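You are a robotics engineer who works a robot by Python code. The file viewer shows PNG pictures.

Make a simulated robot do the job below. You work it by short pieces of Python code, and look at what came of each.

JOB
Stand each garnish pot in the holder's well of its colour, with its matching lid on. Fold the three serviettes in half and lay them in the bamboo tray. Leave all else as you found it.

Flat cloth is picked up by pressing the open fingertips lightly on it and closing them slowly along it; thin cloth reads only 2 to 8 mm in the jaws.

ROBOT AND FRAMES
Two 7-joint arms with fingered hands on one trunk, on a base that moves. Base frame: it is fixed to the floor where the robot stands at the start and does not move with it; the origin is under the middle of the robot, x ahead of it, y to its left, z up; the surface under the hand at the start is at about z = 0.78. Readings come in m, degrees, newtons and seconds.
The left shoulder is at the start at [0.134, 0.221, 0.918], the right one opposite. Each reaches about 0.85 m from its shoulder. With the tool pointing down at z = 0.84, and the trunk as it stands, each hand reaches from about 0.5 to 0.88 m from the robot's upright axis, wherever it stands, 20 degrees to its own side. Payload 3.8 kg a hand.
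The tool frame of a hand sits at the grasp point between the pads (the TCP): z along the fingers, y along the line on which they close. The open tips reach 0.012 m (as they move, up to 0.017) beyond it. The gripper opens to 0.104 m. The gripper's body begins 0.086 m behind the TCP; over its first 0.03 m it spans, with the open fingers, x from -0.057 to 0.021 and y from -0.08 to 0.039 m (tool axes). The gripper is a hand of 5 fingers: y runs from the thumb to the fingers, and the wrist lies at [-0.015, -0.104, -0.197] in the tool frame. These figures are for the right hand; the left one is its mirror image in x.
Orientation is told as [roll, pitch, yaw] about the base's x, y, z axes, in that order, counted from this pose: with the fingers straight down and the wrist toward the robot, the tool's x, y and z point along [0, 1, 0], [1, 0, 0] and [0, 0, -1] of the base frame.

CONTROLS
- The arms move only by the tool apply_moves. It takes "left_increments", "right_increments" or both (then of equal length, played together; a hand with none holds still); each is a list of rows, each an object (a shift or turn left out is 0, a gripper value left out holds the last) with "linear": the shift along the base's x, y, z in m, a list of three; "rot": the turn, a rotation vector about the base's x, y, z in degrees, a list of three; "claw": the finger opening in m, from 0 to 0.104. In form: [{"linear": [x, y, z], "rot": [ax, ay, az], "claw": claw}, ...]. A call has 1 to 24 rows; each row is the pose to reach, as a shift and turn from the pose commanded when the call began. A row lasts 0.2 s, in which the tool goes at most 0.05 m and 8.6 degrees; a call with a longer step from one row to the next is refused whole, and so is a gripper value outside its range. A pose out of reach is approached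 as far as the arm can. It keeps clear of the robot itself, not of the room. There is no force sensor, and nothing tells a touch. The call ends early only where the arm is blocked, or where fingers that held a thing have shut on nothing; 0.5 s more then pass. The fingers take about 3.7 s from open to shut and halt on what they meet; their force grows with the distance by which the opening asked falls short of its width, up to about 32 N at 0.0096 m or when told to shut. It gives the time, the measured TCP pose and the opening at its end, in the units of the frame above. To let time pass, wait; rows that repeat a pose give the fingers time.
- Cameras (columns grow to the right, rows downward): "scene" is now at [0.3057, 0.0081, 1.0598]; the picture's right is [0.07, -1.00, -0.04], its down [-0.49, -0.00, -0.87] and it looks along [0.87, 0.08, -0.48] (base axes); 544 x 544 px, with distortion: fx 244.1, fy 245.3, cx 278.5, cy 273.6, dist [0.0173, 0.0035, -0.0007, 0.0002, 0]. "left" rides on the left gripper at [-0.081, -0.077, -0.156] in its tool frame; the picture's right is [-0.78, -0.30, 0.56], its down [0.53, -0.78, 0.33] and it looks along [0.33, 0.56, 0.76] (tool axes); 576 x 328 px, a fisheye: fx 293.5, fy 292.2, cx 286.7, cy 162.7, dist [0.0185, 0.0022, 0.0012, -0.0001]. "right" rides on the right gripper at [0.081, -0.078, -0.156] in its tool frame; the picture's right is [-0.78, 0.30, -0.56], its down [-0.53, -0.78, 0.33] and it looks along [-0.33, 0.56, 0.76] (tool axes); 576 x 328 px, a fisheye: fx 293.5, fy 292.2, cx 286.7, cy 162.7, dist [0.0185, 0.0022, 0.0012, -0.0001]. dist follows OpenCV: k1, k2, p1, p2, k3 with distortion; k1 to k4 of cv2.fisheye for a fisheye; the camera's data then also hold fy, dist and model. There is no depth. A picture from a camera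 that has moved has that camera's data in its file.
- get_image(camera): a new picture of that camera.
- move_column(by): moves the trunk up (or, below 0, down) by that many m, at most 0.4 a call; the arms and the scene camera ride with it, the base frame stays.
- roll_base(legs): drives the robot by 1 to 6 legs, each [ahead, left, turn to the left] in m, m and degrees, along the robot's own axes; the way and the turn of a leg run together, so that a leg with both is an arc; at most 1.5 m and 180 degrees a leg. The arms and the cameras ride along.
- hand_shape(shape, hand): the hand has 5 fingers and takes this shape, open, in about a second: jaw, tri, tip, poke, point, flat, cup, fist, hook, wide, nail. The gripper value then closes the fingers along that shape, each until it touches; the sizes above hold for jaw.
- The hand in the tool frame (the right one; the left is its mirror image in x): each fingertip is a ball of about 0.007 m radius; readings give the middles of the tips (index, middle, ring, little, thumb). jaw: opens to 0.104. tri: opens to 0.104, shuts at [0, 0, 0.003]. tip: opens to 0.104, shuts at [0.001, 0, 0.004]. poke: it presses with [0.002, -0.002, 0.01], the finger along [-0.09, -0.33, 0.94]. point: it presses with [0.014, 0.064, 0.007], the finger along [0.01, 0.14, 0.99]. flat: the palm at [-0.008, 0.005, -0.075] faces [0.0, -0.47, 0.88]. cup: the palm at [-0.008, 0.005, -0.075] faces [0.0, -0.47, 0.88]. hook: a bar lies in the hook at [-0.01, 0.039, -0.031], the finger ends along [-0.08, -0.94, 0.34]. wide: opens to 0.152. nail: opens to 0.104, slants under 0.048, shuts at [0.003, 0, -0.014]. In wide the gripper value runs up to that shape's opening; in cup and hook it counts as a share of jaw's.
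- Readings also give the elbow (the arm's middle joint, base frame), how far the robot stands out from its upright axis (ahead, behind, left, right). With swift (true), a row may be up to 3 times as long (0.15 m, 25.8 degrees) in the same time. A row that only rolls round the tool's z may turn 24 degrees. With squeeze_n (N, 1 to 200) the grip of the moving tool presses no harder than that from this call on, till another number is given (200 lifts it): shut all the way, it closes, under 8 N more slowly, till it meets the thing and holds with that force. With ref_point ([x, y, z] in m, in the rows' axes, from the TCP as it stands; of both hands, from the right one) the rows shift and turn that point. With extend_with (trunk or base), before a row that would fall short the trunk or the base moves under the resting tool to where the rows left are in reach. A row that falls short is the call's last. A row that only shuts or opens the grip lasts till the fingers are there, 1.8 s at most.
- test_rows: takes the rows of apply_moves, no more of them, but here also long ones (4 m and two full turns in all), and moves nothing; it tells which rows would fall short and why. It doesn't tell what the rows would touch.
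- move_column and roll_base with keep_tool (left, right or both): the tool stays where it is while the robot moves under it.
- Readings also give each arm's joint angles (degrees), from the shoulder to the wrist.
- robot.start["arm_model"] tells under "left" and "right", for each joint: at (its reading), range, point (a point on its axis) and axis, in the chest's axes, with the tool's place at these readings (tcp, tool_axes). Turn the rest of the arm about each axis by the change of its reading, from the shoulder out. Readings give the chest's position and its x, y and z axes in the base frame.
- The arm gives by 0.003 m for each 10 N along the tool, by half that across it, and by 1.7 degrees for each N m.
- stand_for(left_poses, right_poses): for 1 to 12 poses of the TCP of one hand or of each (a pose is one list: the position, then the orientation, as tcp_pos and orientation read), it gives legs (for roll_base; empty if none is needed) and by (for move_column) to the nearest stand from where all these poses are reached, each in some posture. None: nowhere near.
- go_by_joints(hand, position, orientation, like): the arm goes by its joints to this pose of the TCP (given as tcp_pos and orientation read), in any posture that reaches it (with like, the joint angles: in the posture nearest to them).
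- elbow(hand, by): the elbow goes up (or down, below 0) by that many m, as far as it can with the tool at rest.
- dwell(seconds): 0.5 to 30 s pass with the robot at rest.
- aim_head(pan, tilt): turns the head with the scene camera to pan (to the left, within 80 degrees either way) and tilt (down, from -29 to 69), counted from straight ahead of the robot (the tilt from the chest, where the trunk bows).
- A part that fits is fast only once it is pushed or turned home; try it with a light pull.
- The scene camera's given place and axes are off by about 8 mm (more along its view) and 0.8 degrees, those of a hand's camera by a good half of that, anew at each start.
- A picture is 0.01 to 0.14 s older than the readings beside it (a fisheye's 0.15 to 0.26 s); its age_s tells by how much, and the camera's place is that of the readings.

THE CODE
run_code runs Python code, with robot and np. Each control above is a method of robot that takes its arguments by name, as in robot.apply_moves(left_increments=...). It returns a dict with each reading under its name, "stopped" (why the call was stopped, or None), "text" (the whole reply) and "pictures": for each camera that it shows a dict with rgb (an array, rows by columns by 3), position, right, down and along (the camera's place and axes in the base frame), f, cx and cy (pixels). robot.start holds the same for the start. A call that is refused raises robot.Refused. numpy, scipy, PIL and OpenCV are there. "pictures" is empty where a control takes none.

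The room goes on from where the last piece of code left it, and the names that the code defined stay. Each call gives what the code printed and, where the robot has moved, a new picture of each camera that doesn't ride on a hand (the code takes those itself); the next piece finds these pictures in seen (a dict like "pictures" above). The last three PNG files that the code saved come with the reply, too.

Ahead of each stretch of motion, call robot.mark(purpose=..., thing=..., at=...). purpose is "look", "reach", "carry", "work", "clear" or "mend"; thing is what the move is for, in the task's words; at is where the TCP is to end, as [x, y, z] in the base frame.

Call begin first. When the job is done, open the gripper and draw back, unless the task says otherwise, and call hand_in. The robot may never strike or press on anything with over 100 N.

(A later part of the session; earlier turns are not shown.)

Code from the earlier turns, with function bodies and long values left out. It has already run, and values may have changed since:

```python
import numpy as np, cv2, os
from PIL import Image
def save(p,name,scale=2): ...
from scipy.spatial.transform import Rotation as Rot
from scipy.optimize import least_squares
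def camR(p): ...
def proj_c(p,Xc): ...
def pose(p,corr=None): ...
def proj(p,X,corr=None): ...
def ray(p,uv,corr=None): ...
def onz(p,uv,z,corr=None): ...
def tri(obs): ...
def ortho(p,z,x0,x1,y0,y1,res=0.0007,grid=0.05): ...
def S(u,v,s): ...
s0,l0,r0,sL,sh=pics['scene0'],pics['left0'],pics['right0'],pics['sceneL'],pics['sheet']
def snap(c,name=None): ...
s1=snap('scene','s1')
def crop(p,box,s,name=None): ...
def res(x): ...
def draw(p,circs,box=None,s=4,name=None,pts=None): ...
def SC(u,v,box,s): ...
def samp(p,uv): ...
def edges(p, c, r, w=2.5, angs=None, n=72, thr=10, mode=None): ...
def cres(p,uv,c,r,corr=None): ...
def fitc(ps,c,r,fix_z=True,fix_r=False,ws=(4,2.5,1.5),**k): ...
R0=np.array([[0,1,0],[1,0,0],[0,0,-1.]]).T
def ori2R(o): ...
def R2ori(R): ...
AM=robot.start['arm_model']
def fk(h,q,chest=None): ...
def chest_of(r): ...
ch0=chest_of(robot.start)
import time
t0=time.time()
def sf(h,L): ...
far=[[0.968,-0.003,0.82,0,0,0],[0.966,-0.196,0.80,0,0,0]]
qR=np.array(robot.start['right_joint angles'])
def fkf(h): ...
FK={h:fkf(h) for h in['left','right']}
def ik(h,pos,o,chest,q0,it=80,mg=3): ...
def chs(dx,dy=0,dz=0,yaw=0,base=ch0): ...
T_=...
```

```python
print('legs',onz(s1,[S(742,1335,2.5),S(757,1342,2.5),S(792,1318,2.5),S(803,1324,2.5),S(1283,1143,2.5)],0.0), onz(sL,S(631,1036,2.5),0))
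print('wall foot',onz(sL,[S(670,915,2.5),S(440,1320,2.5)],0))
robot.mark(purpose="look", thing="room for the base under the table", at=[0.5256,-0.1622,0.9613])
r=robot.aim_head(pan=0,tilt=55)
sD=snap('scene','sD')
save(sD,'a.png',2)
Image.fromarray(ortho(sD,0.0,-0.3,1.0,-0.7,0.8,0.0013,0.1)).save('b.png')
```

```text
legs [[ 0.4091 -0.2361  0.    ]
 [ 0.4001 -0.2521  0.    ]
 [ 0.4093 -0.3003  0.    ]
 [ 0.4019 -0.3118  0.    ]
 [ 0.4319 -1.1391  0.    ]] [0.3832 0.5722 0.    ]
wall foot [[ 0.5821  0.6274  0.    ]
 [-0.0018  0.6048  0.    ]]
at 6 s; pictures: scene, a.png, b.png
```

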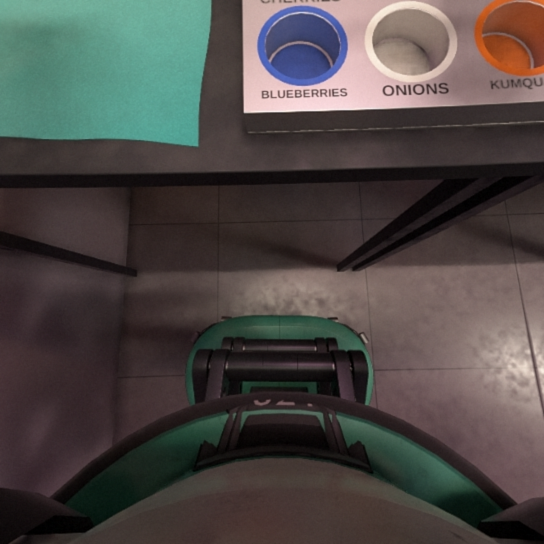

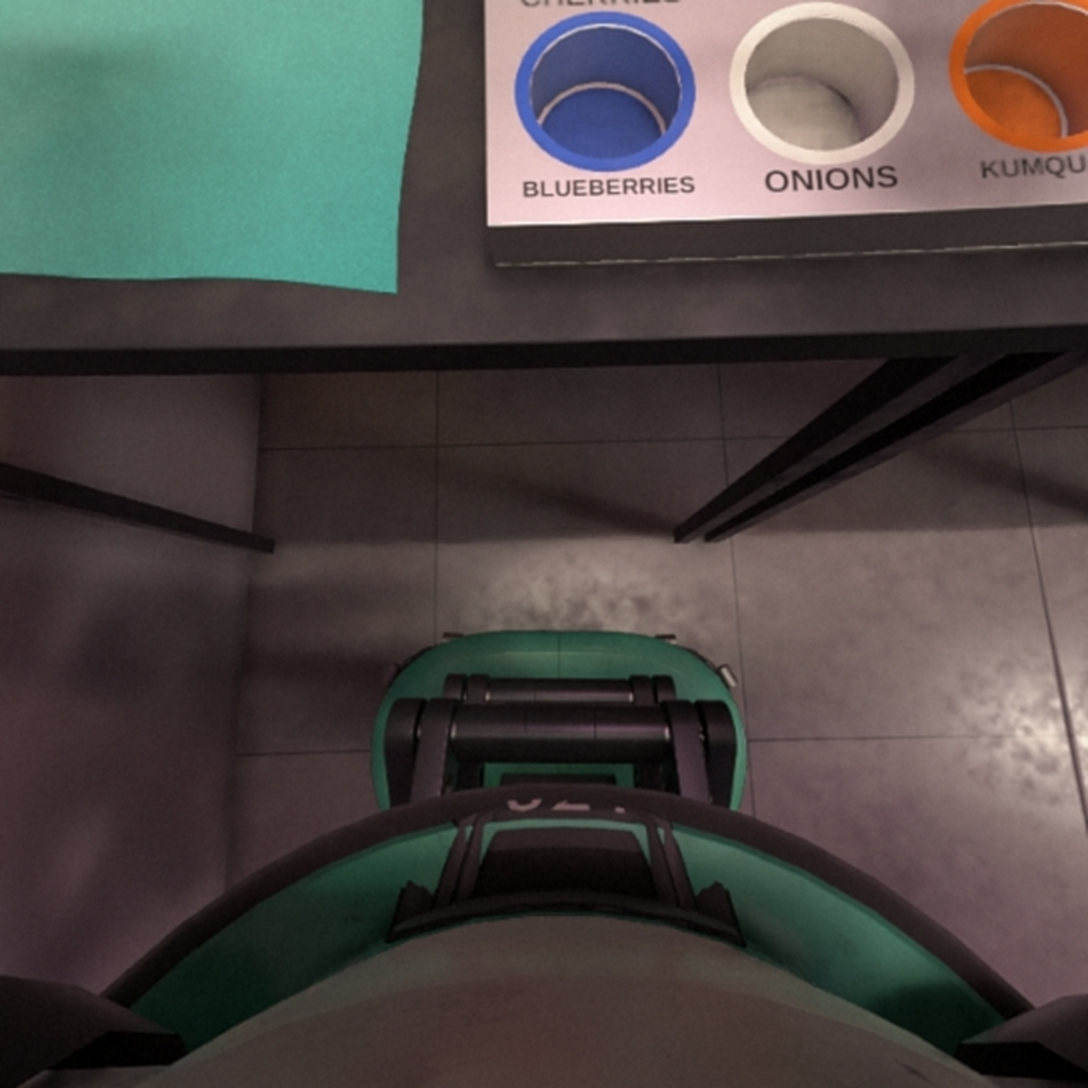

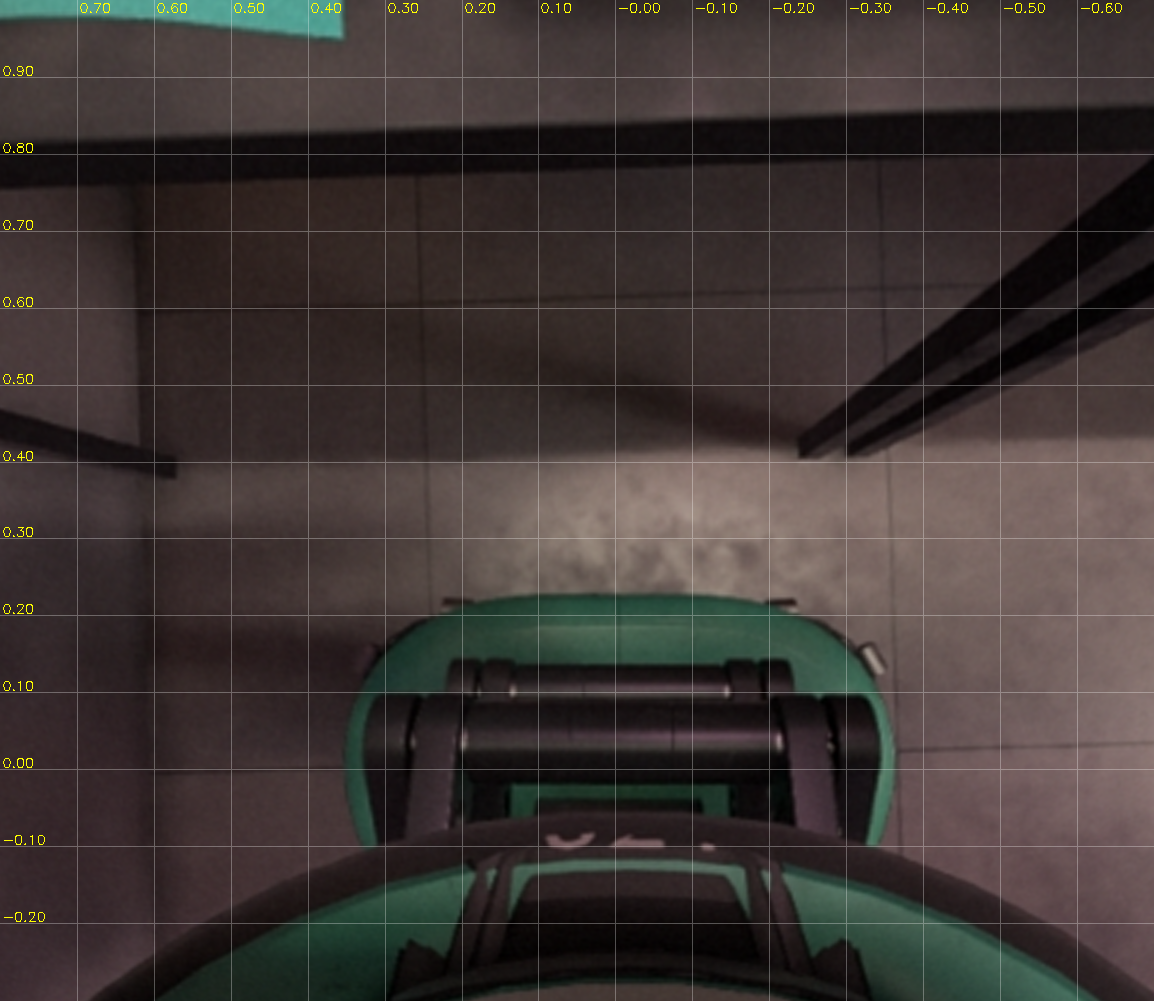

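```python
ST={}
def upd(r):
    for k,v in r.items():
        if k not in('pictures','text'): ST[k]=v
    return r
def brief(h=None):
    for hh in ([h] if h else ['left','right']):
        print(hh,ST[hh+'_tcp_pos'],ST[hh+'_orientation'],'w',ST[hh+'_grip_width'],ST[hh+'_shape'],'q',ST[hh+'_joint angles'],'elb',ST[hh+'_elbow'])
    print('base',ST['robot x, y, heading'],'chest',ST['chest position'],'pitch %.1f'%np.degrees(np.arcsin(-ST['chest axes'][0][2])),'trunk',ST['trunk travel left (down, up)'],'out',ST['stands out'],'t',ST['clock'],'stopped',ST['stopped'])
robot.mark(purpose="reach", thing="garnish pots (step up to the table)", at=[0.62,-0.16,1.0])
upd(robot.aim_head(pan=-15,tilt=22))
upd(robot.move_column(by=0.06)); brief()
s2=snap('scene','s2'); print(s2['position'],s2['along'])
```

```text
left [0.4155, 0.1977, 1.0724] [0.5, 0.5, -0.3] w 0.1037 jaw q [124.3, 58.7, -48.4, 123.9, 93.4, -115.3, 61.4] elb [0.2631, 0.4588, 1.06]
right [0.526, -0.162, 1.0198] [0.2, -0.1, -0.4] w 0.1037 jaw q [116.9, 50.1, -58.8, 113.9, -104.3, 104.2, -122.7] elb [0.3059, -0.4291, 1.039]
base [0.0064, -0.0042, 0.2] chest [0.0663, 0.0001, 1.0093] pitch 19.3 trunk [-0.096, 0.36] out [0.6, 0.32, 0.54, 0.5] t 8.7 stopped None
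[ 0.2437 -0.0265  1.1257] [ 0.721  -0.24   -0.6501]
at 9 s; pictures: scene
```

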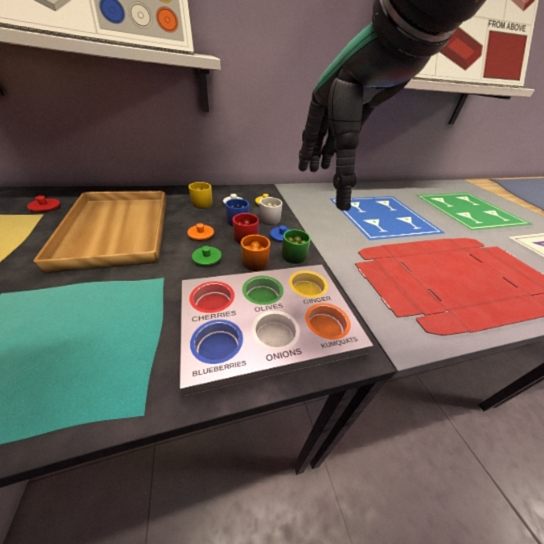

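```python
def chest_c(c,dx=0,dy=0,yaw=0):
    pit=np.radians(max(0,26.2-115*c)); cc=min(c,0.228)
    p=np.array([0.0914-0.528*cc,0.0042,0.9356+1.228*c-0.35*max(0,cc-0.06)*cc])
    Rz=Rot.from_euler('z',yaw,degrees=True).as_matrix()
    return Rz@p+[dx,dy,0],Rz@Rot.from_euler('y',pit).as_matrix()
qR=np.array(ST['right_joint angles']); qL=np.array(ST['left_joint angles'])
seedsR=[qR,[60,30,-40,90,-104,90,-122],[80,60,-60,110,-80,90,-130]]
def reach(h,pos,o,ch,seeds):
    best=None
    for s in seeds:
        q,e,pts=ik(h,np.array(pos),o,ch,s,mg=2)
        if best is None or e<best[1]: best=(q,e,pts)
        if e<0.001: break
    return best
for c,dx,dy,hd in [(0.06,0.10,0.0,0),(0.06,0.15,0.0,0),(0.12,0.15,0.0,0),(0.2,0.15,0.0,0),(0.0,0.15,0.0,0),(0.06,0.19,0.04,0),(0.12,0.2,0.04,10)]:
    print('stand c',c,dx,dy,hd)
    for n,pos in T_.items():
        ok=[]
        for yaw in [-45,-30,-15,0,15,30,45,60,75]:
            q,e,pts=reach('right',pos,[0,0,yaw],chest_c(c,dx,dy,hd),seedsR)
            if e<0.001: ok.append(yaw)
        print('  ',n,ok,end=';')
    print()
```

```text
stand c 0.06 0.1 0.0 0
   ypot [];   ylid [];   wlid [];   wpot [-45, -30, -15, 0, 15];   bpot [-45, -30, -15, 0, 15];   glid [-45, -30, -15, 0, 15, 30, 45];   Wr [-45, -30, -15, 0, 15, 30, 45, 60];   Wy [-45, -30, -15, 0, 15, 30];   Wb [-45, -30, -15, 75];   Ww [];   Wo [];
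stand c 0.06 0.15 0.0 0
   ypot [];   ylid [-30, -15, 0];   wlid [0];   wpot [-45, -30, -15, 0, 15];   bpot [-45, -30, -15, 0, 15, 30];   glid [-45, -30, -15, 0, 15, 30, 45];   Wr [-45, -30, -15, 0, 15, 30, 45, 60];   Wy [];   Wb [-45, -30];   Ww [];   Wo [];
stand c 0.12 0.15 0.0 0
   ypot [];   ylid [];   wlid [];   wpot [-45, -30, -15, 0, 15];   bpot [-45, -30, -15, 0, 15];   glid [-45, -30, -15, 0, 15, 30, 45];   Wr [-45, -30, -15, 0, 15, 30, 45, 60];   Wy [-45, 30];   Wb [-45, -30, -15];   Ww [];   Wo [];
stand c 0.2 0.15 0.0 0
   ypot [];   ylid [];   wlid [];   wpot [-45, -30, -15, 0];   bpot [-30, -15, 0, 15];   glid [-45, -30, -15, 0, 15, 30, 45];   Wr [-45, -30, -15, 0, 15, 30, 45, 60];   Wy [-45, -30, -15, 0, 15, 30, 45];   Wb [-45, -30, -15, 0, 15, 30, 45, 60, 75];   Ww [-45, -30, -15, 45, 60];   Wo [-45, 30, 45];
stand c 0.0 0.15 0.0 0
   ypot [];   ylid [-45, -30, -15, 0];   wlid [-30, -15, 0, 15];   wpot [-45, -30, -15, 0, 15];   bpot [-45, -30, -15, 0, 15, 30];   glid [-45, -30, -15, 0, 15, 30, 45];   Wr [-45, -30, -15, 0, 15, 30, 45, 60, 75];   Wy [];   Wb [-45, -30];   Ww [];   Wo [];
stand c 0.06 0.19 0.04 0
   ypot [-30, -15, 0, 15];   ylid [-45, -30, -15, 0];   wlid [-45, -30, -15, 0, 15];   wpot [-45, -30, -15, 0, 15];   bpot [-45, -30, -15, 0, 15, 30];   glid [-45, -30, -15, 0, 15, 30, 45];   Wr [-45, -30];   Wy [];   Wb [];   Ww [];   Wo [];
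stand c 0.12 0.2 0.04 10
   ypot [-45, -30, -15, 0, 15];   ylid [-45, -30, -15, 0];   wlid [-45, -30, -15, 0, 15];   wpot [-45, -30, -15, 0, 15];   bpot [-45, -30, -15, 0, 15, 30];   glid [-45, -30, -15, 0, 15, 30, 45, 60];   Wr [-45];   Wy [75];   Wb [];   Ww [];   Wo [];
at 9 s; pictures: none, as the robot has not moved
```

```python
for q4 in [2,10,20,30,120,130,140,144]:
    q=qR.copy(); q[3]=q4; T,A,pts,_=FK['right'](q,ch0); print(q4,round(np.linalg.norm(pts[5]-pts[1]),3),end='; ')
print()
def wrist(h,pos,yaw,pitch=0): return np.array(pos)+ori2R([0,pitch,yaw])@np.array([-0.015 if h=='right' else 0.015,-0.104,-0.197])
def sh_(h,ch): return ch[0]+ch[1]@np.array([0.0396,-0.2211 if h=='right' else 0.2211,0])
for c in [0.06,0.12,0.18,0.23,0.28]:
  for dx,dy in [(0.05,0),(0.08,0),(0.11,0),(0.14,0),(0.17,0.04),(0.22,0.05)]:
    ch=chest_c(c,dx,dy); s=sh_('right',ch)
    print(c,dx,dy,s,' '.join('%s %.3f'%(n,np.linalg.norm(wrist('right',T_[n],y)-s)) for n,y in [('wpot',-10),('bpot',0),('Wo',30),('Ww',35),('Wb',30),('Wy',30),('ypot',0),('ylid',-10)]))
```

```text
2 0.621; 10 0.623; 20 0.621; 30 0.614; 120 0.363; 130 0.317; 140 0.27; 144 0.25; 
0.06 0.05 0 [ 0.1471 -0.2169  0.9962] wpot 0.605 bpot 0.611 Wo 0.247 Ww 0.248 Wb 0.272 Wy 0.335 ypot 0.744 ylid 0.711
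0.06 0.08 0 [ 0.1771 -0.2169  0.9962] wpot 0.575 bpot 0.581 Wo 0.218 Ww 0.219 Wb 0.247 Wy 0.305 ypot 0.715 ylid 0.681
0.06 0.11 0 [ 0.2071 -0.2169  0.9962] wpot 0.545 bpot 0.552 Wo 0.189 Ww 0.190 Wb 0.223 Wy 0.275 ypot 0.687 ylid 0.651
0.06 0.14 0 [ 0.2371 -0.2169  0.9962] wpot 0.515 bpot 0.522 Wo 0.160 Ww 0.161 Wb 0.200 Wy 0.246 ypot 0.658 ylid 0.621
0.06 0.17 0.04 [ 0.2671 -0.1769  0.9962] wpot 0.484 bpot 0.486 Wo 0.151 Ww 0.127 Wb 0.152 Wy 0.228 ypot 0.618 ylid 0.591
0.06 0.22 0.05 [ 0.3171 -0.1669  0.9962] wpot 0.435 bpot 0.435 Wo 0.123 Ww 0.080 Wb 0.111 Wy 0.188 ypot 0.567 ylid 0.541
0.12 0.05 0 [ 0.1167 -0.2169  1.0719] wpot 0.637 bpot 0.643 Wo 0.278 Ww 0.280 Wb 0.300 Wy 0.366 ypot 0.775 ylid 0.745
0.12 0.08 0 [ 0.1467 -0.2169  1.0719] wpot 0.608 bpot 0.613 Wo 0.249 Ww 0.251 Wb 0.274 Wy 0.337 ypot 0.746 ylid 0.716
0.12 0.11 0 [ 0.1767 -0.2169  1.0719] wpot 0.578 bpot 0.584 Wo 0.220 Ww 0.222 Wb 0.249 Wy 0.307 ypot 0.718 ylid 0.686
0.12 0.14 0 [ 0.2067 -0.2169  1.0719] wpot 0.548 bpot 0.554 Wo 0.192 Ww 0.193 Wb 0.225 Wy 0.278 ypot 0.689 ylid 0.656
0.12 0.17 0.04 [ 0.2367 -0.1769  1.0719] wpot 0.517 bpot 0.519 Wo 0.179 Ww 0.160 Wb 0.179 Wy 0.259 ypot 0.649 ylid 0.626
0.12 0.22 0.05 [ 0.2867 -0.1669  1.0719] wpot 0.468 bpot 0.468 Wo 0.146 Ww 0.114 Wb 0.135 Wy 0.217 ypot 0.599 ylid 0.577
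0.18 0.05 0 [ 0.0858 -0.2169  1.1453] wpot 0.678 bpot 0.683 Wo 0.327 Ww 0.329 Wb 0.346 Wy 0.411 ypot 0.813 ylid 0.787
0.18 0.08 0 [ 0.1158 -0.2169  1.1453] wpot 0.649 bpot 0.654 Wo 0.300 Ww 0.301 Wb 0.321 Wy 0.383 ypot 0.785 ylid 0.757
0.18 0.11 0 [ 0.1458 -0.2169  1.1453] wpot 0.620 bpot 0.625 Wo 0.273 Ww 0.274 Wb 0.296 Wy 0.355 ypot 0.756 ylid 0.728
0.18 0.14 0 [ 0.1758 -0.2169  1.1453] wpot 0.590 bpot 0.596 Wo 0.247 Ww 0.248 Wb 0.273 Wy 0.327 ypot 0.728 ylid 0.699
0.18 0.17 0.04 [ 0.2058 -0.1769  1.1453] wpot 0.560 bpot 0.561 Wo 0.233 Ww 0.219 Wb 0.232 Wy 0.308 ypot 0.689 ylid 0.669
0.18 0.22 0.05 [ 0.2558 -0.1669  1.1453] wpot 0.512 bpot 0.512 Wo 0.201 Ww 0.180 Wb 0.192 Wy 0.268 ypot 0.639 ylid 0.621
0.23 0.05 0 [ 0.0606 -0.2169  1.2046] wpot 0.716 bpot 0.721 Wo 0.375 Ww 0.377 Wb 0.391 Wy 0.455 ypot 0.849 ylid 0.824
0.23 0.08 0 [ 0.0906 -0.2169  1.2046] wpot 0.687 bpot 0.692 Wo 0.349 Ww 0.351 Wb 0.367 Wy 0.428 ypot 0.820 ylid 0.795
0.23 0.11 0 [ 0.1206 -0.2169  1.2046] wpot 0.659 bpot 0.664 Wo 0.324 Ww 0.325 Wb 0.343 Wy 0.401 ypot 0.792 ylid 0.766
0.23 0.14 0 [ 0.1506 -0.2169  1.2046] wpot 0.630 bpot 0.635 Wo 0.300 Ww 0.301 Wb 0.321 Wy 0.374 ypot 0.764 ylid 0.738
0.23 0.17 0.04 [ 0.1806 -0.1769  1.2046] wpot 0.600 bpot 0.601 Wo 0.286 Ww 0.275 Wb 0.284 Wy 0.356 ypot 0.726 ylid 0.709
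0.23 0.22 0.05 [ 0.2306 -0.1669  1.2046] wpot 0.553 bpot 0.553 Wo 0.256 Ww 0.239 Wb 0.248 Wy 0.318 ypot 0.677 ylid 0.661
0.28 0.05 0 [ 0.0606 -0.2169  1.266 ] wpot 0.735 bpot 0.739 Wo 0.408 Ww 0.409 Wb 0.422 Wy 0.482 ypot 0.864 ylid 0.842
0.28 0.08 0 [ 0.0906 -0.2169  1.266 ] wpot 0.707 bpot 0.711 Wo 0.384 Ww 0.385 Wb 0.400 Wy 0.457 ypot 0.836 ylid 0.814
0.28 0.11 0 [ 0.1206 -0.2169  1.266 ] wpot 0.679 bpot 0.683 Wo 0.361 Ww 0.362 Wb 0.379 Wy 0.432 ypot 0.809 ylid 0.785
0.28 0.14 0 [ 0.1506 -0.2169  1.266 ] wpot 0.651 bpot 0.656 Wo 0.340 Ww 0.341 Wb 0.359 Wy 0.407 ypot 0.781 ylid 0.757
0.28 0.17 0.04 [ 0.1806 -0.1769  1.266 ] wpot 0.622 bpot 0.623 Wo 0.328 Ww 0.318 Wb 0.326 Wy 0.390 ypot 0.745 ylid 0.729
0.28 0.22 0.05 [ 0.2306 -0.1669  1.266 ] wpot 0.577 bpot 0.577 Wo 0.302 Ww 0.288 Wb 0.295 Wy 0.356 ypot 0.697 ylid 0.683
at 9 s; pictures: none, as the robot has not moved
```

```python
T_.update({'gpot':[0.68,-0.207,0.82],'rpot':[0.767,-0.105,0.82],'opot':[0.667,-0.11,0.82],'Wg':[0.559,-0.105,0.83],'olid':[0.795,0.003,0.80],'blid':[0.765,-0.199,0.80]})
for c,dx,dy,hd in [(0.10,0.21,0.05,0),(0.2,0.21,0.05,0),(0.27,0.21,0.05,0)]:
    print('stand c',c,dx,dy,hd)
    for n,pos in T_.items():
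        ok=[]
        for yaw in [-45,-30,-15,0,15,30,45,60,75]:
            q,e,pts=reach('right',pos,[0,0,yaw],chest_c(c,dx,dy,hd),seedsR)
            if e<0.001: ok.append(yaw)
        q,e,pts=reach('right',pos,[0,0,ok[len(ok)//2] if ok else 0],chest_c(c,dx,dy,hd),seedsR)
        print('  ',n,ok,np.round(q),pts[3])
print(robot.stand_for(right_poses=[[0.968,-0.003,0.82,0,0,0]])['text'])
print(robot.stand_for(right_poses=[[1.0,-0.1,0.82,0,0,0]])['text'])
print(robot.stand_for(right_poses=[[1.04,-0.1,0.82,0,0,0]])['text'])
```

```text
stand c 0.1 0.21 0.05 0
   ypot [-30, -15, 0, 15] [  97.    9.  -78.   45. -126.   62. -140.] [ 0.5781 -0.1824  1.0128]
   ylid [-45, -30, -15, 0] [  93.   31.  -76.   57. -128.   63. -135.] [ 0.5476 -0.2931  0.999 ]
   wlid [-45, -30, -15, 0, 15] [  94.   19.  -79.   53. -131.   66. -126.] [ 0.5687 -0.2357  1.0019]
   wpot [-45, -30, -15, 0, 15] [  90.   51.  -76.   94. -131.   74. -119.] [ 0.4899 -0.3743  1.0025]
   bpot [-45, -30, -15, 0, 15, 30] [  91.   43.  -77.   95. -129.   71. -126.] [ 0.5162 -0.3435  0.9978]
   glid [-45, -30, -15, 0, 15, 30, 45] [  89.   43.  -84.  125. -138.   87.  -98.] [ 0.5136 -0.3439  0.9882]
   Wr [-45] [ 115.   25. -101.  137. -104.  113.  -25.] [ 0.5612 -0.262   1.0904]
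   Wy [] [  96.   94.  -82.  142. -107.   69. -130.] [ 0.296  -0.4603  1.0498]
   Wb [] [ 110.   15.  -96.  142. -107.  113.  -53.] [ 0.5759 -0.2119  1.072 ]
   Ww [] [ 102.   45.  -88.  142. -106.  108.  -84.] [ 0.515  -0.3515  1.0386]
   Wo [] [ 106.  113.  -93.  142.  -87.   66. -156.] [ 0.2019 -0.4478  1.0442]
   gpot [-45, -30, -15, 0, 15, 30] [  82.   84.  -73.  135. -126.   65. -122.] [ 0.343  -0.4547  1.0333]
   rpot [-45, -30, -15, 0, 15, 30] [  88.   55.  -77.  116. -131.   76. -117.] [ 0.4731 -0.3888  0.9996]
   opot [-45, -30, -15, 0, 15, 30, 45] [  86.   67.  -77.  138. -133.   80. -108.] [ 0.4238 -0.4235  1.0071]
   Wg [] [  97.   62.  -83.  142. -117.   92. -102.] [ 0.448  -0.4116  1.0283]
   olid [-45, -30, -15, 0, 15, 30, 45] [  91.   34.  -83.  102. -136.   79. -109.] [ 0.5398 -0.3047  0.99  ]
   blid [-45, -30, -15, 0, 15, 30] [  83.   69.  -75.  116. -127.   65. -127.] [ 0.4117 -0.4295  1.0067]
stand c 0.2 0.21 0.05 0
   ypot [] [  76.   -4.  -77.   18. -130.   40. -147.] [ 0.5092 -0.0884  1.0984]
   ylid [] [  78.   12.  -99.   16.  -90.   32. -170.] [ 0.516  -0.1986  1.0895]
   wlid [] [  74.    5.  -75.   19. -123.   38. -158.] [ 0.5156 -0.1317  1.0892]
   wpot [-45, -30, -15, 0, 15] [  74.   39.  -85.   72. -135.   56. -118.] [ 0.4685 -0.3268  1.0903]
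   bpot [-45, -30, -15, 0, 15] [  75.   29.  -88.   71. -138.   62. -110.] [ 0.4932 -0.2803  1.0868]
   glid [-45, -30, -15, 0, 15, 30, 45] [  71.   37.  -94.  106. -150.   70.  -97.] [ 0.4672 -0.3193  1.0735]
   Wr [-45, -30, -15, 0, 15, 30, 45, 60] [  68.   52.  -97.  137. -157.   74. -100.] [ 0.4172 -0.3791  1.0795]
   Wy [-45, -30, -15, 0, 15, 30, 45, 60] [  62.   91.  -91.  138. -147.   43. -124.] [ 0.2572 -0.4593  1.1556]
   Wb [-45, -30, 75] [  82.   25. -116.  140. -139.  111.  -32.] [ 0.5028 -0.2678  1.1025]
   Ww [] [  70.   59. -106.  142. -157.   84.  -87.] [ 0.3909 -0.4037  1.0925]
   Wo [60, 75] [ -30.  142.  -22.  134. -129.  -23. -164.] [ 0.3802 -0.3536  1.3434]
   gpot [-45, -30, -15, 0, 15, 30] [  67.   71.  -88.  117. -142.   52. -116.] [ 0.3444 -0.4344  1.1168]
   rpot [-45, -30, -15, 0, 15, 30] [  72.   46.  -88.   97. -140.   59. -115.] [ 0.4446 -0.3563  1.0888]
   opot [-45, -30, -15, 0, 15, 30, 45] [  69.   58.  -90.  120. -149.   65. -104.] [ 0.3981 -0.3996  1.0948]
   Wg [-45, -30, -15, 0, 15, 30, 45] [  65.   68.  -95.  141. -159.   74.  -94.] [ 0.3567 -0.4255  1.1018]
   olid [-45, -30, -15, 0, 15, 30] [  73.   25.  -91.   81. -142.   61. -110.] [ 0.4951 -0.2655  1.0747]
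   blid [-45, -30, -15, 0, 15] [  70.   54.  -88.   96. -143.   60. -106.] [ 0.4154 -0.3854  1.0918]
stand c 0.27 0.21 0.05 0
   ypot [] [  67.   -2.  -96.   18. -122.   28. -136.] [ 0.4809 -0.0939  1.1395]
   ylid [] [  66.    9. -100.   10.  -86.   21. -170.] [ 0.487  -0.2108  1.1386]
   wlid [] [  68.    6. -104.   20. -108.   23. -145.] [ 0.4854 -0.1376  1.1305]
   wpot [-45, -30, -15, 0] [  65.   29.  -89.   53. -136.   45. -119.] [ 0.4664 -0.2825  1.1425]
   bpot [-45, -30, -15, 0, 15] [  66.   19.  -91.   52. -140.   50. -110.] [ 0.4817 -0.2351  1.1382]
   glid [-45, -30, -15, 0, 15, 30, 45] [  62.   31.  -98.   92. -156.   60.  -95.] [ 0.4525 -0.2934  1.1259]
   Wr [-45, -30, -15, 0, 30, 45, 60, 75] [  49.   52.  -91.  123. -162.   54. -120.] [ 0.3729 -0.3798  1.1211]
   Wy [-45, -30, 15, 30, 45] [  47.   80.  -90.  125. -162.   38. -115.] [ 0.2792 -0.4492  1.1988]
   Wb [-45, -30, -15, 0, 45, 60, 75] [  88.   22. -141.  134. -162.   82.  -44.] [ 0.497  -0.2602  1.2209]
   Ww [-45, -30, 30, 45, 60] [ -34.   49.  -15.  138. -162.   51. -164.] [ 0.1346 -0.3821  1.0737]
   Wo [-45, 15, 45, 60, 75] [  51.   93. -102.  130. -138.   16. -165.] [ 0.2286 -0.46    1.2399]
   gpot [-45, -30, -15, 0, 15, 30] [  59.   63.  -93.  104. -152.   44. -110.] [ 0.3561 -0.4137  1.1707]
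   rpot [-45, -30, -15, 0, 15, 30] [  64.   39.  -93.   83. -146.   49. -112.] [ 0.4401 -0.3275  1.1435]
   opot [-45, -30, -15, 0, 15, 30, 45] [  60.   51.  -96.  107. -157.   56.  -99.] [ 0.3969 -0.3771  1.1494]
   Wg [-45, -30, -15, 30, 45, 60] [  53.   68.  -95.  125. -158.   40. -126.] [ 0.3275 -0.4271  1.1701]
   olid [-45, -30, -15, 0, 15, 30] [  64.   18.  -95.   64. -145.   50. -109.] [ 0.478  -0.2279  1.1266]
   blid [-45, -30, -15, 0, 15] [  61.   45.  -93.   81. -148.   49. -102.] [ 0.4183 -0.3545  1.1448]
legs: [[0.225, 0.075, 0.0], [0.0, 0.0, 15.0]]
by: 0.0
legs: [[0.225, 0.15, 0.0], [0.0, 0.0, 30.0]]
by: 0.0
legs: [[0.225, 0.075, 0.0], [0.0, 0.0, 60.0]]
by: 0.0
at 9 s; pictures: scene
```

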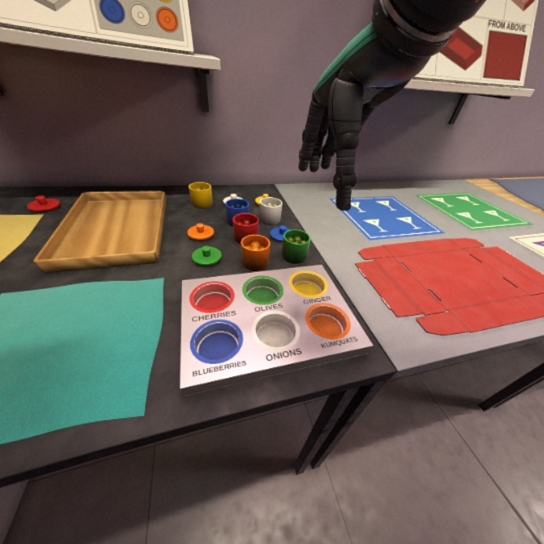

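```python
from scipy.spatial.transform import Slerp
from scipy.interpolate import PchipInterpolator
CMD={}
def meas(h): return np.array(ST[h+'_tcp_pos'],float),ori2R(ST[h+'_orientation'])
def sync(hs=('left','right')):
    for h in hs: CMD[h]=meas(h)
def plan(h,wps,v=0.04,w=7.0,n=None,ease=True):
    # wps: list of (pos, ori or None, claw or None[, slow]); smooth path through them
    p0,Rc=CMD[h]; Ps=[p0]; Os=[R2ori(Rc)]; Cs=[ST.get(h+'_claw',ST[h+'_grip_width'])]; sl=[]
    anyc=any(len(wp)>2 and wp[2] is not None for wp in wps)
    for wp in wps:
        Ps.append(np.array(wp[0],float)); Os.append(Os[-1] if len(wp)<2 or wp[1] is None else np.array(wp[1],float)); Cs.append(Cs[-1] if len(wp)<3 or wp[2] is None else wp[2]); sl.append(wp[3] if len(wp)>3 else v)
    Ps=np.array(Ps);Os=np.array(Os);Cs=np.array(Cs)
    d=np.array([max(np.linalg.norm(Ps[i+1]-Ps[i])/sl[i],Rot.from_matrix(ori2R(Os[i+1])@ori2R(Os[i]).T).magnitude()*57.3/w,0.3) for i in range(len(wps))])
    s=np.r_[0,np.cumsum(d)]; f=PchipInterpolator(s,np.c_[Ps,Os,Cs])
    N=n or int(np.ceil(s[-1]))+(1 if ease and s[-1]>1.5 else 0)
    while True:
        wt=np.ones(N)
        if ease and N>2: wt[0]=0.55; wt[-1]=0.45
        Y=f(np.cumsum(wt)/wt.sum()*s[-1]); pp=np.r_[[p0],Y[:,:3]]; Rs=[Rc]+[ori2R(o) for o in Y[:,3:6]]
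        if np.linalg.norm(np.diff(pp,axis=0),axis=1).max()<0.0495 and max(Rot.from_matrix(Rs[i+1]@Rs[i].T).magnitude() for i in range(N))*57.3<8.5: break
        N+=1
    return [(Y[i,:3],Rs[i+1],float(np.clip(Y[i,6],0,0.104)) if anyc else None) for i in range(N)]
def torows(h,seq):
    p0,Rc=CMD[h]; rows=[]
    for p,R,c in seq:
        row={'linear':[float(x) for x in p-p0],'rot':[float(x) for x in Rot.from_matrix(R@Rc.T).as_rotvec(degrees=True)]}
        if c is not None: row['claw']=float(c)
        rows.append(row)
    return rows
def test(h,seq):
    r=robot.test_rows(**{h+'_increments':torows(h,seq[:24])}); print(r['text'].split('\n')[0]); return 'every row is in reach' in r['text']
def run(seqs,quiet=False,**kw):
    N=max(len(s) for s in seqs.values())
    seqs={h:list(s)+[s[-1]]*(N-len(s)) for h,s in seqs.items()}
    for i in range(0,N,24):
        r=upd(robot.apply_moves(**{h+'_increments':torows(h,s[i:i+24]) for h,s in seqs.items()},**kw))
        for h,s in seqs.items():
            p,R,c=s[i:i+24][-1]; CMD[h]=(p,R)
            cc=[x[2] for x in s[i:i+24] if x[2] is not None]
            if cc: ST[h+'_claw']=cc[-1]
        if r['stopped']:
            print('STOPPED',r['stopped']); print(r['text']); sync(tuple(seqs)); return r
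    if not quiet:
        for h in seqs: print(h,ST[h+'_tcp_pos'],ST[h+'_orientation'],'w',ST[h+'_grip_width'],'err mm',np.round((meas(h)[0]-CMD[h][0])*1000,1),'q',ST[h+'_joint angles'],'elb',ST[h+'_elbow'],'trunk',ST['trunk travel left (down, up)'][0],'t',ST['clock'])
    return r
def go(h,wps,v=0.04,w=7.0,check=True,ease=True,**kw):
    seq=plan(h,wps,v,w,ease=ease)
    if check and 'extend_with' not in kw:
        r=robot.test_rows(**{h+'_increments':torows(h,seq[:24])})
        if 'every row is in reach' not in r['text']: raise RuntimeError(r['text'].split('\n')[0])
    return run({h:seq},**kw)
def grip(h,c,n=1,**kw):
    p,R=CMD[h]; return run({h:[(p,R,c)]*n},**kw)
robot.mark(purpose="reach", thing="yellow garnish pot", at=[0.968,-0.003,0.818])
upd(robot.move_column(by=0.06))
upd(robot.hand_shape(shape='tri',hand='right')); brief(); print(ST['right_fingertips']); sync()
s3=snap('scene','s3'); r3=snap('right','r3'); save(r3,'a.png',2)
```

```text
left [0.4158, 0.197, 1.1333] [0.3, 0.4, 0.1] w 0.1037 jaw q [113.1, 56.3, -46.4, 121.9, 87.4, -115.1, 59.2] elb [0.2522, 0.452, 1.116]
right [0.5251, -0.1623, 1.081] [0.2, 0.1, -0.4] w 0.1021 tri q [108.7, 48.0, -58.6, 109.9, -107.8, 102.8, -125.5] elb [0.29, -0.421, 1.101]
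base [0.0066, -0.0042, 0.2] chest [0.0389, 0.0001, 1.0759] pitch 13.7 trunk [-0.156, 0.3] out [0.6, 0.32, 0.53, 0.5] t 10.9 stopped None
[[0.0087, 0.058, 0.0032], [-0.0091, 0.059, 0.0042], [-0.0254, -0.0083, -0.0493], [-0.0373, -0.009, -0.0561], [-0.0001, -0.0589, 0.0024]]
at 11 s; pictures: scene, a.png
```

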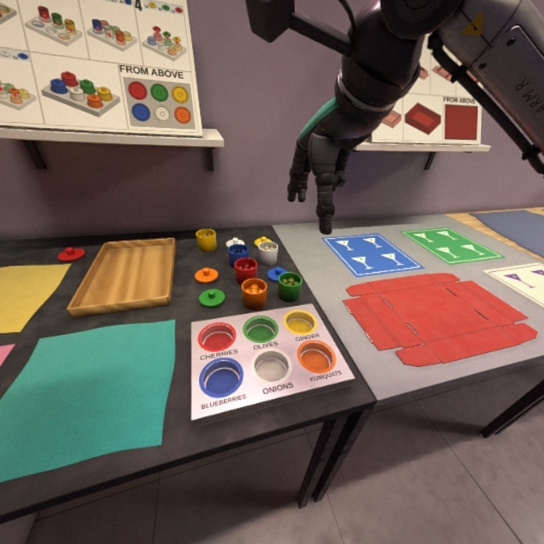

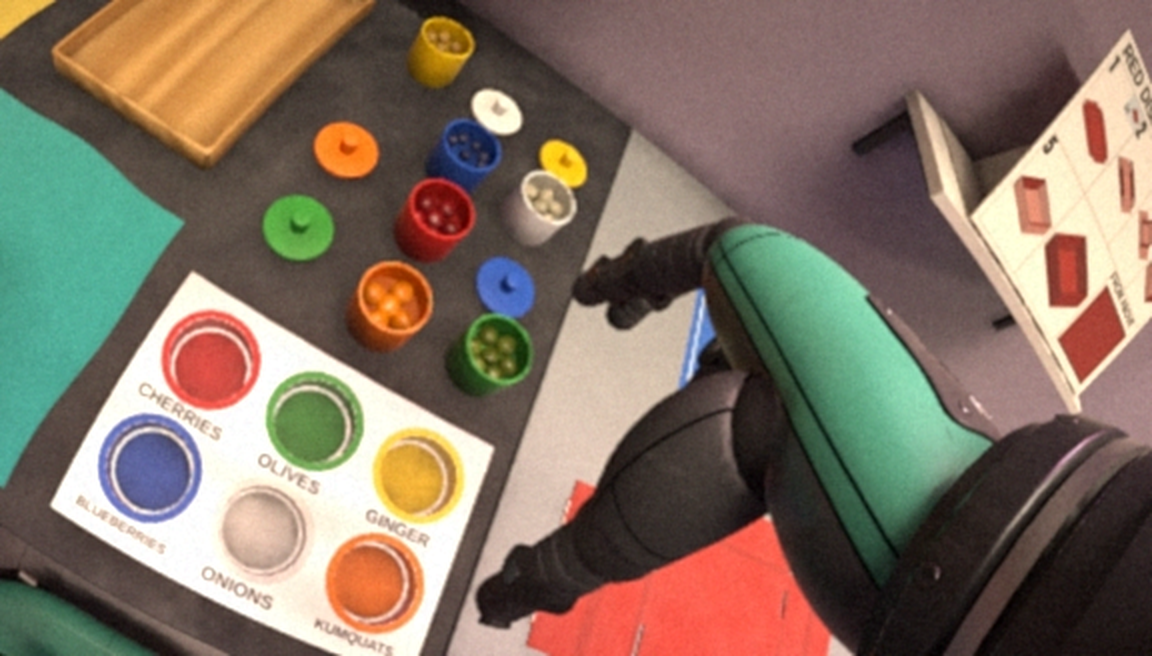

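```python
def roll_to(x,y,hd=0.0,**kw):
    bx,by,bh=ST['robot x, y, heading']; a=np.radians(bh); d=np.array([x-bx,y-by])
    leg=[float(d@[np.cos(a),np.sin(a)]),float(d@[-np.sin(a),np.cos(a)]),float(hd-bh) if abs(hd-bh)>1.0 else 0.0]
    r=upd(robot.roll_base(legs=[leg],**kw)); sync(); brief(); return r
roll_to(0.21,0.04)
s4=snap('scene','s4'); r4=snap('right','r4'); l4=snap('left','l4'); save(r4,'a.png',2); save(l4,'b.png',2); save(s4,'c.png',2)
```

```text
left [0.6185, 0.2435, 1.1334] [0.3, 0.4, 0.4] w 0.1037 jaw q [113.0, 56.4, -46.4, 121.9, 87.5, -115.1, 59.1] elb [0.4531, 0.498, 1.116]
right [0.7298, -0.1157, 1.0814] [0.2, 0.1, -0.1] w 0.1021 tri q [108.7, 48.0, -58.6, 109.9, -107.8, 102.9, -125.5] elb [0.4961, -0.3759, 1.1011]
base [0.2037, 0.0432, -0.0] chest [0.2426, 0.0439, 1.0762] pitch 13.7 trunk [-0.154, 0.302] out [0.6, 0.37, 0.53, 0.5] t 13.9 stopped None
at 14 s; pictures: scene, a.png, b.png, c.png
```

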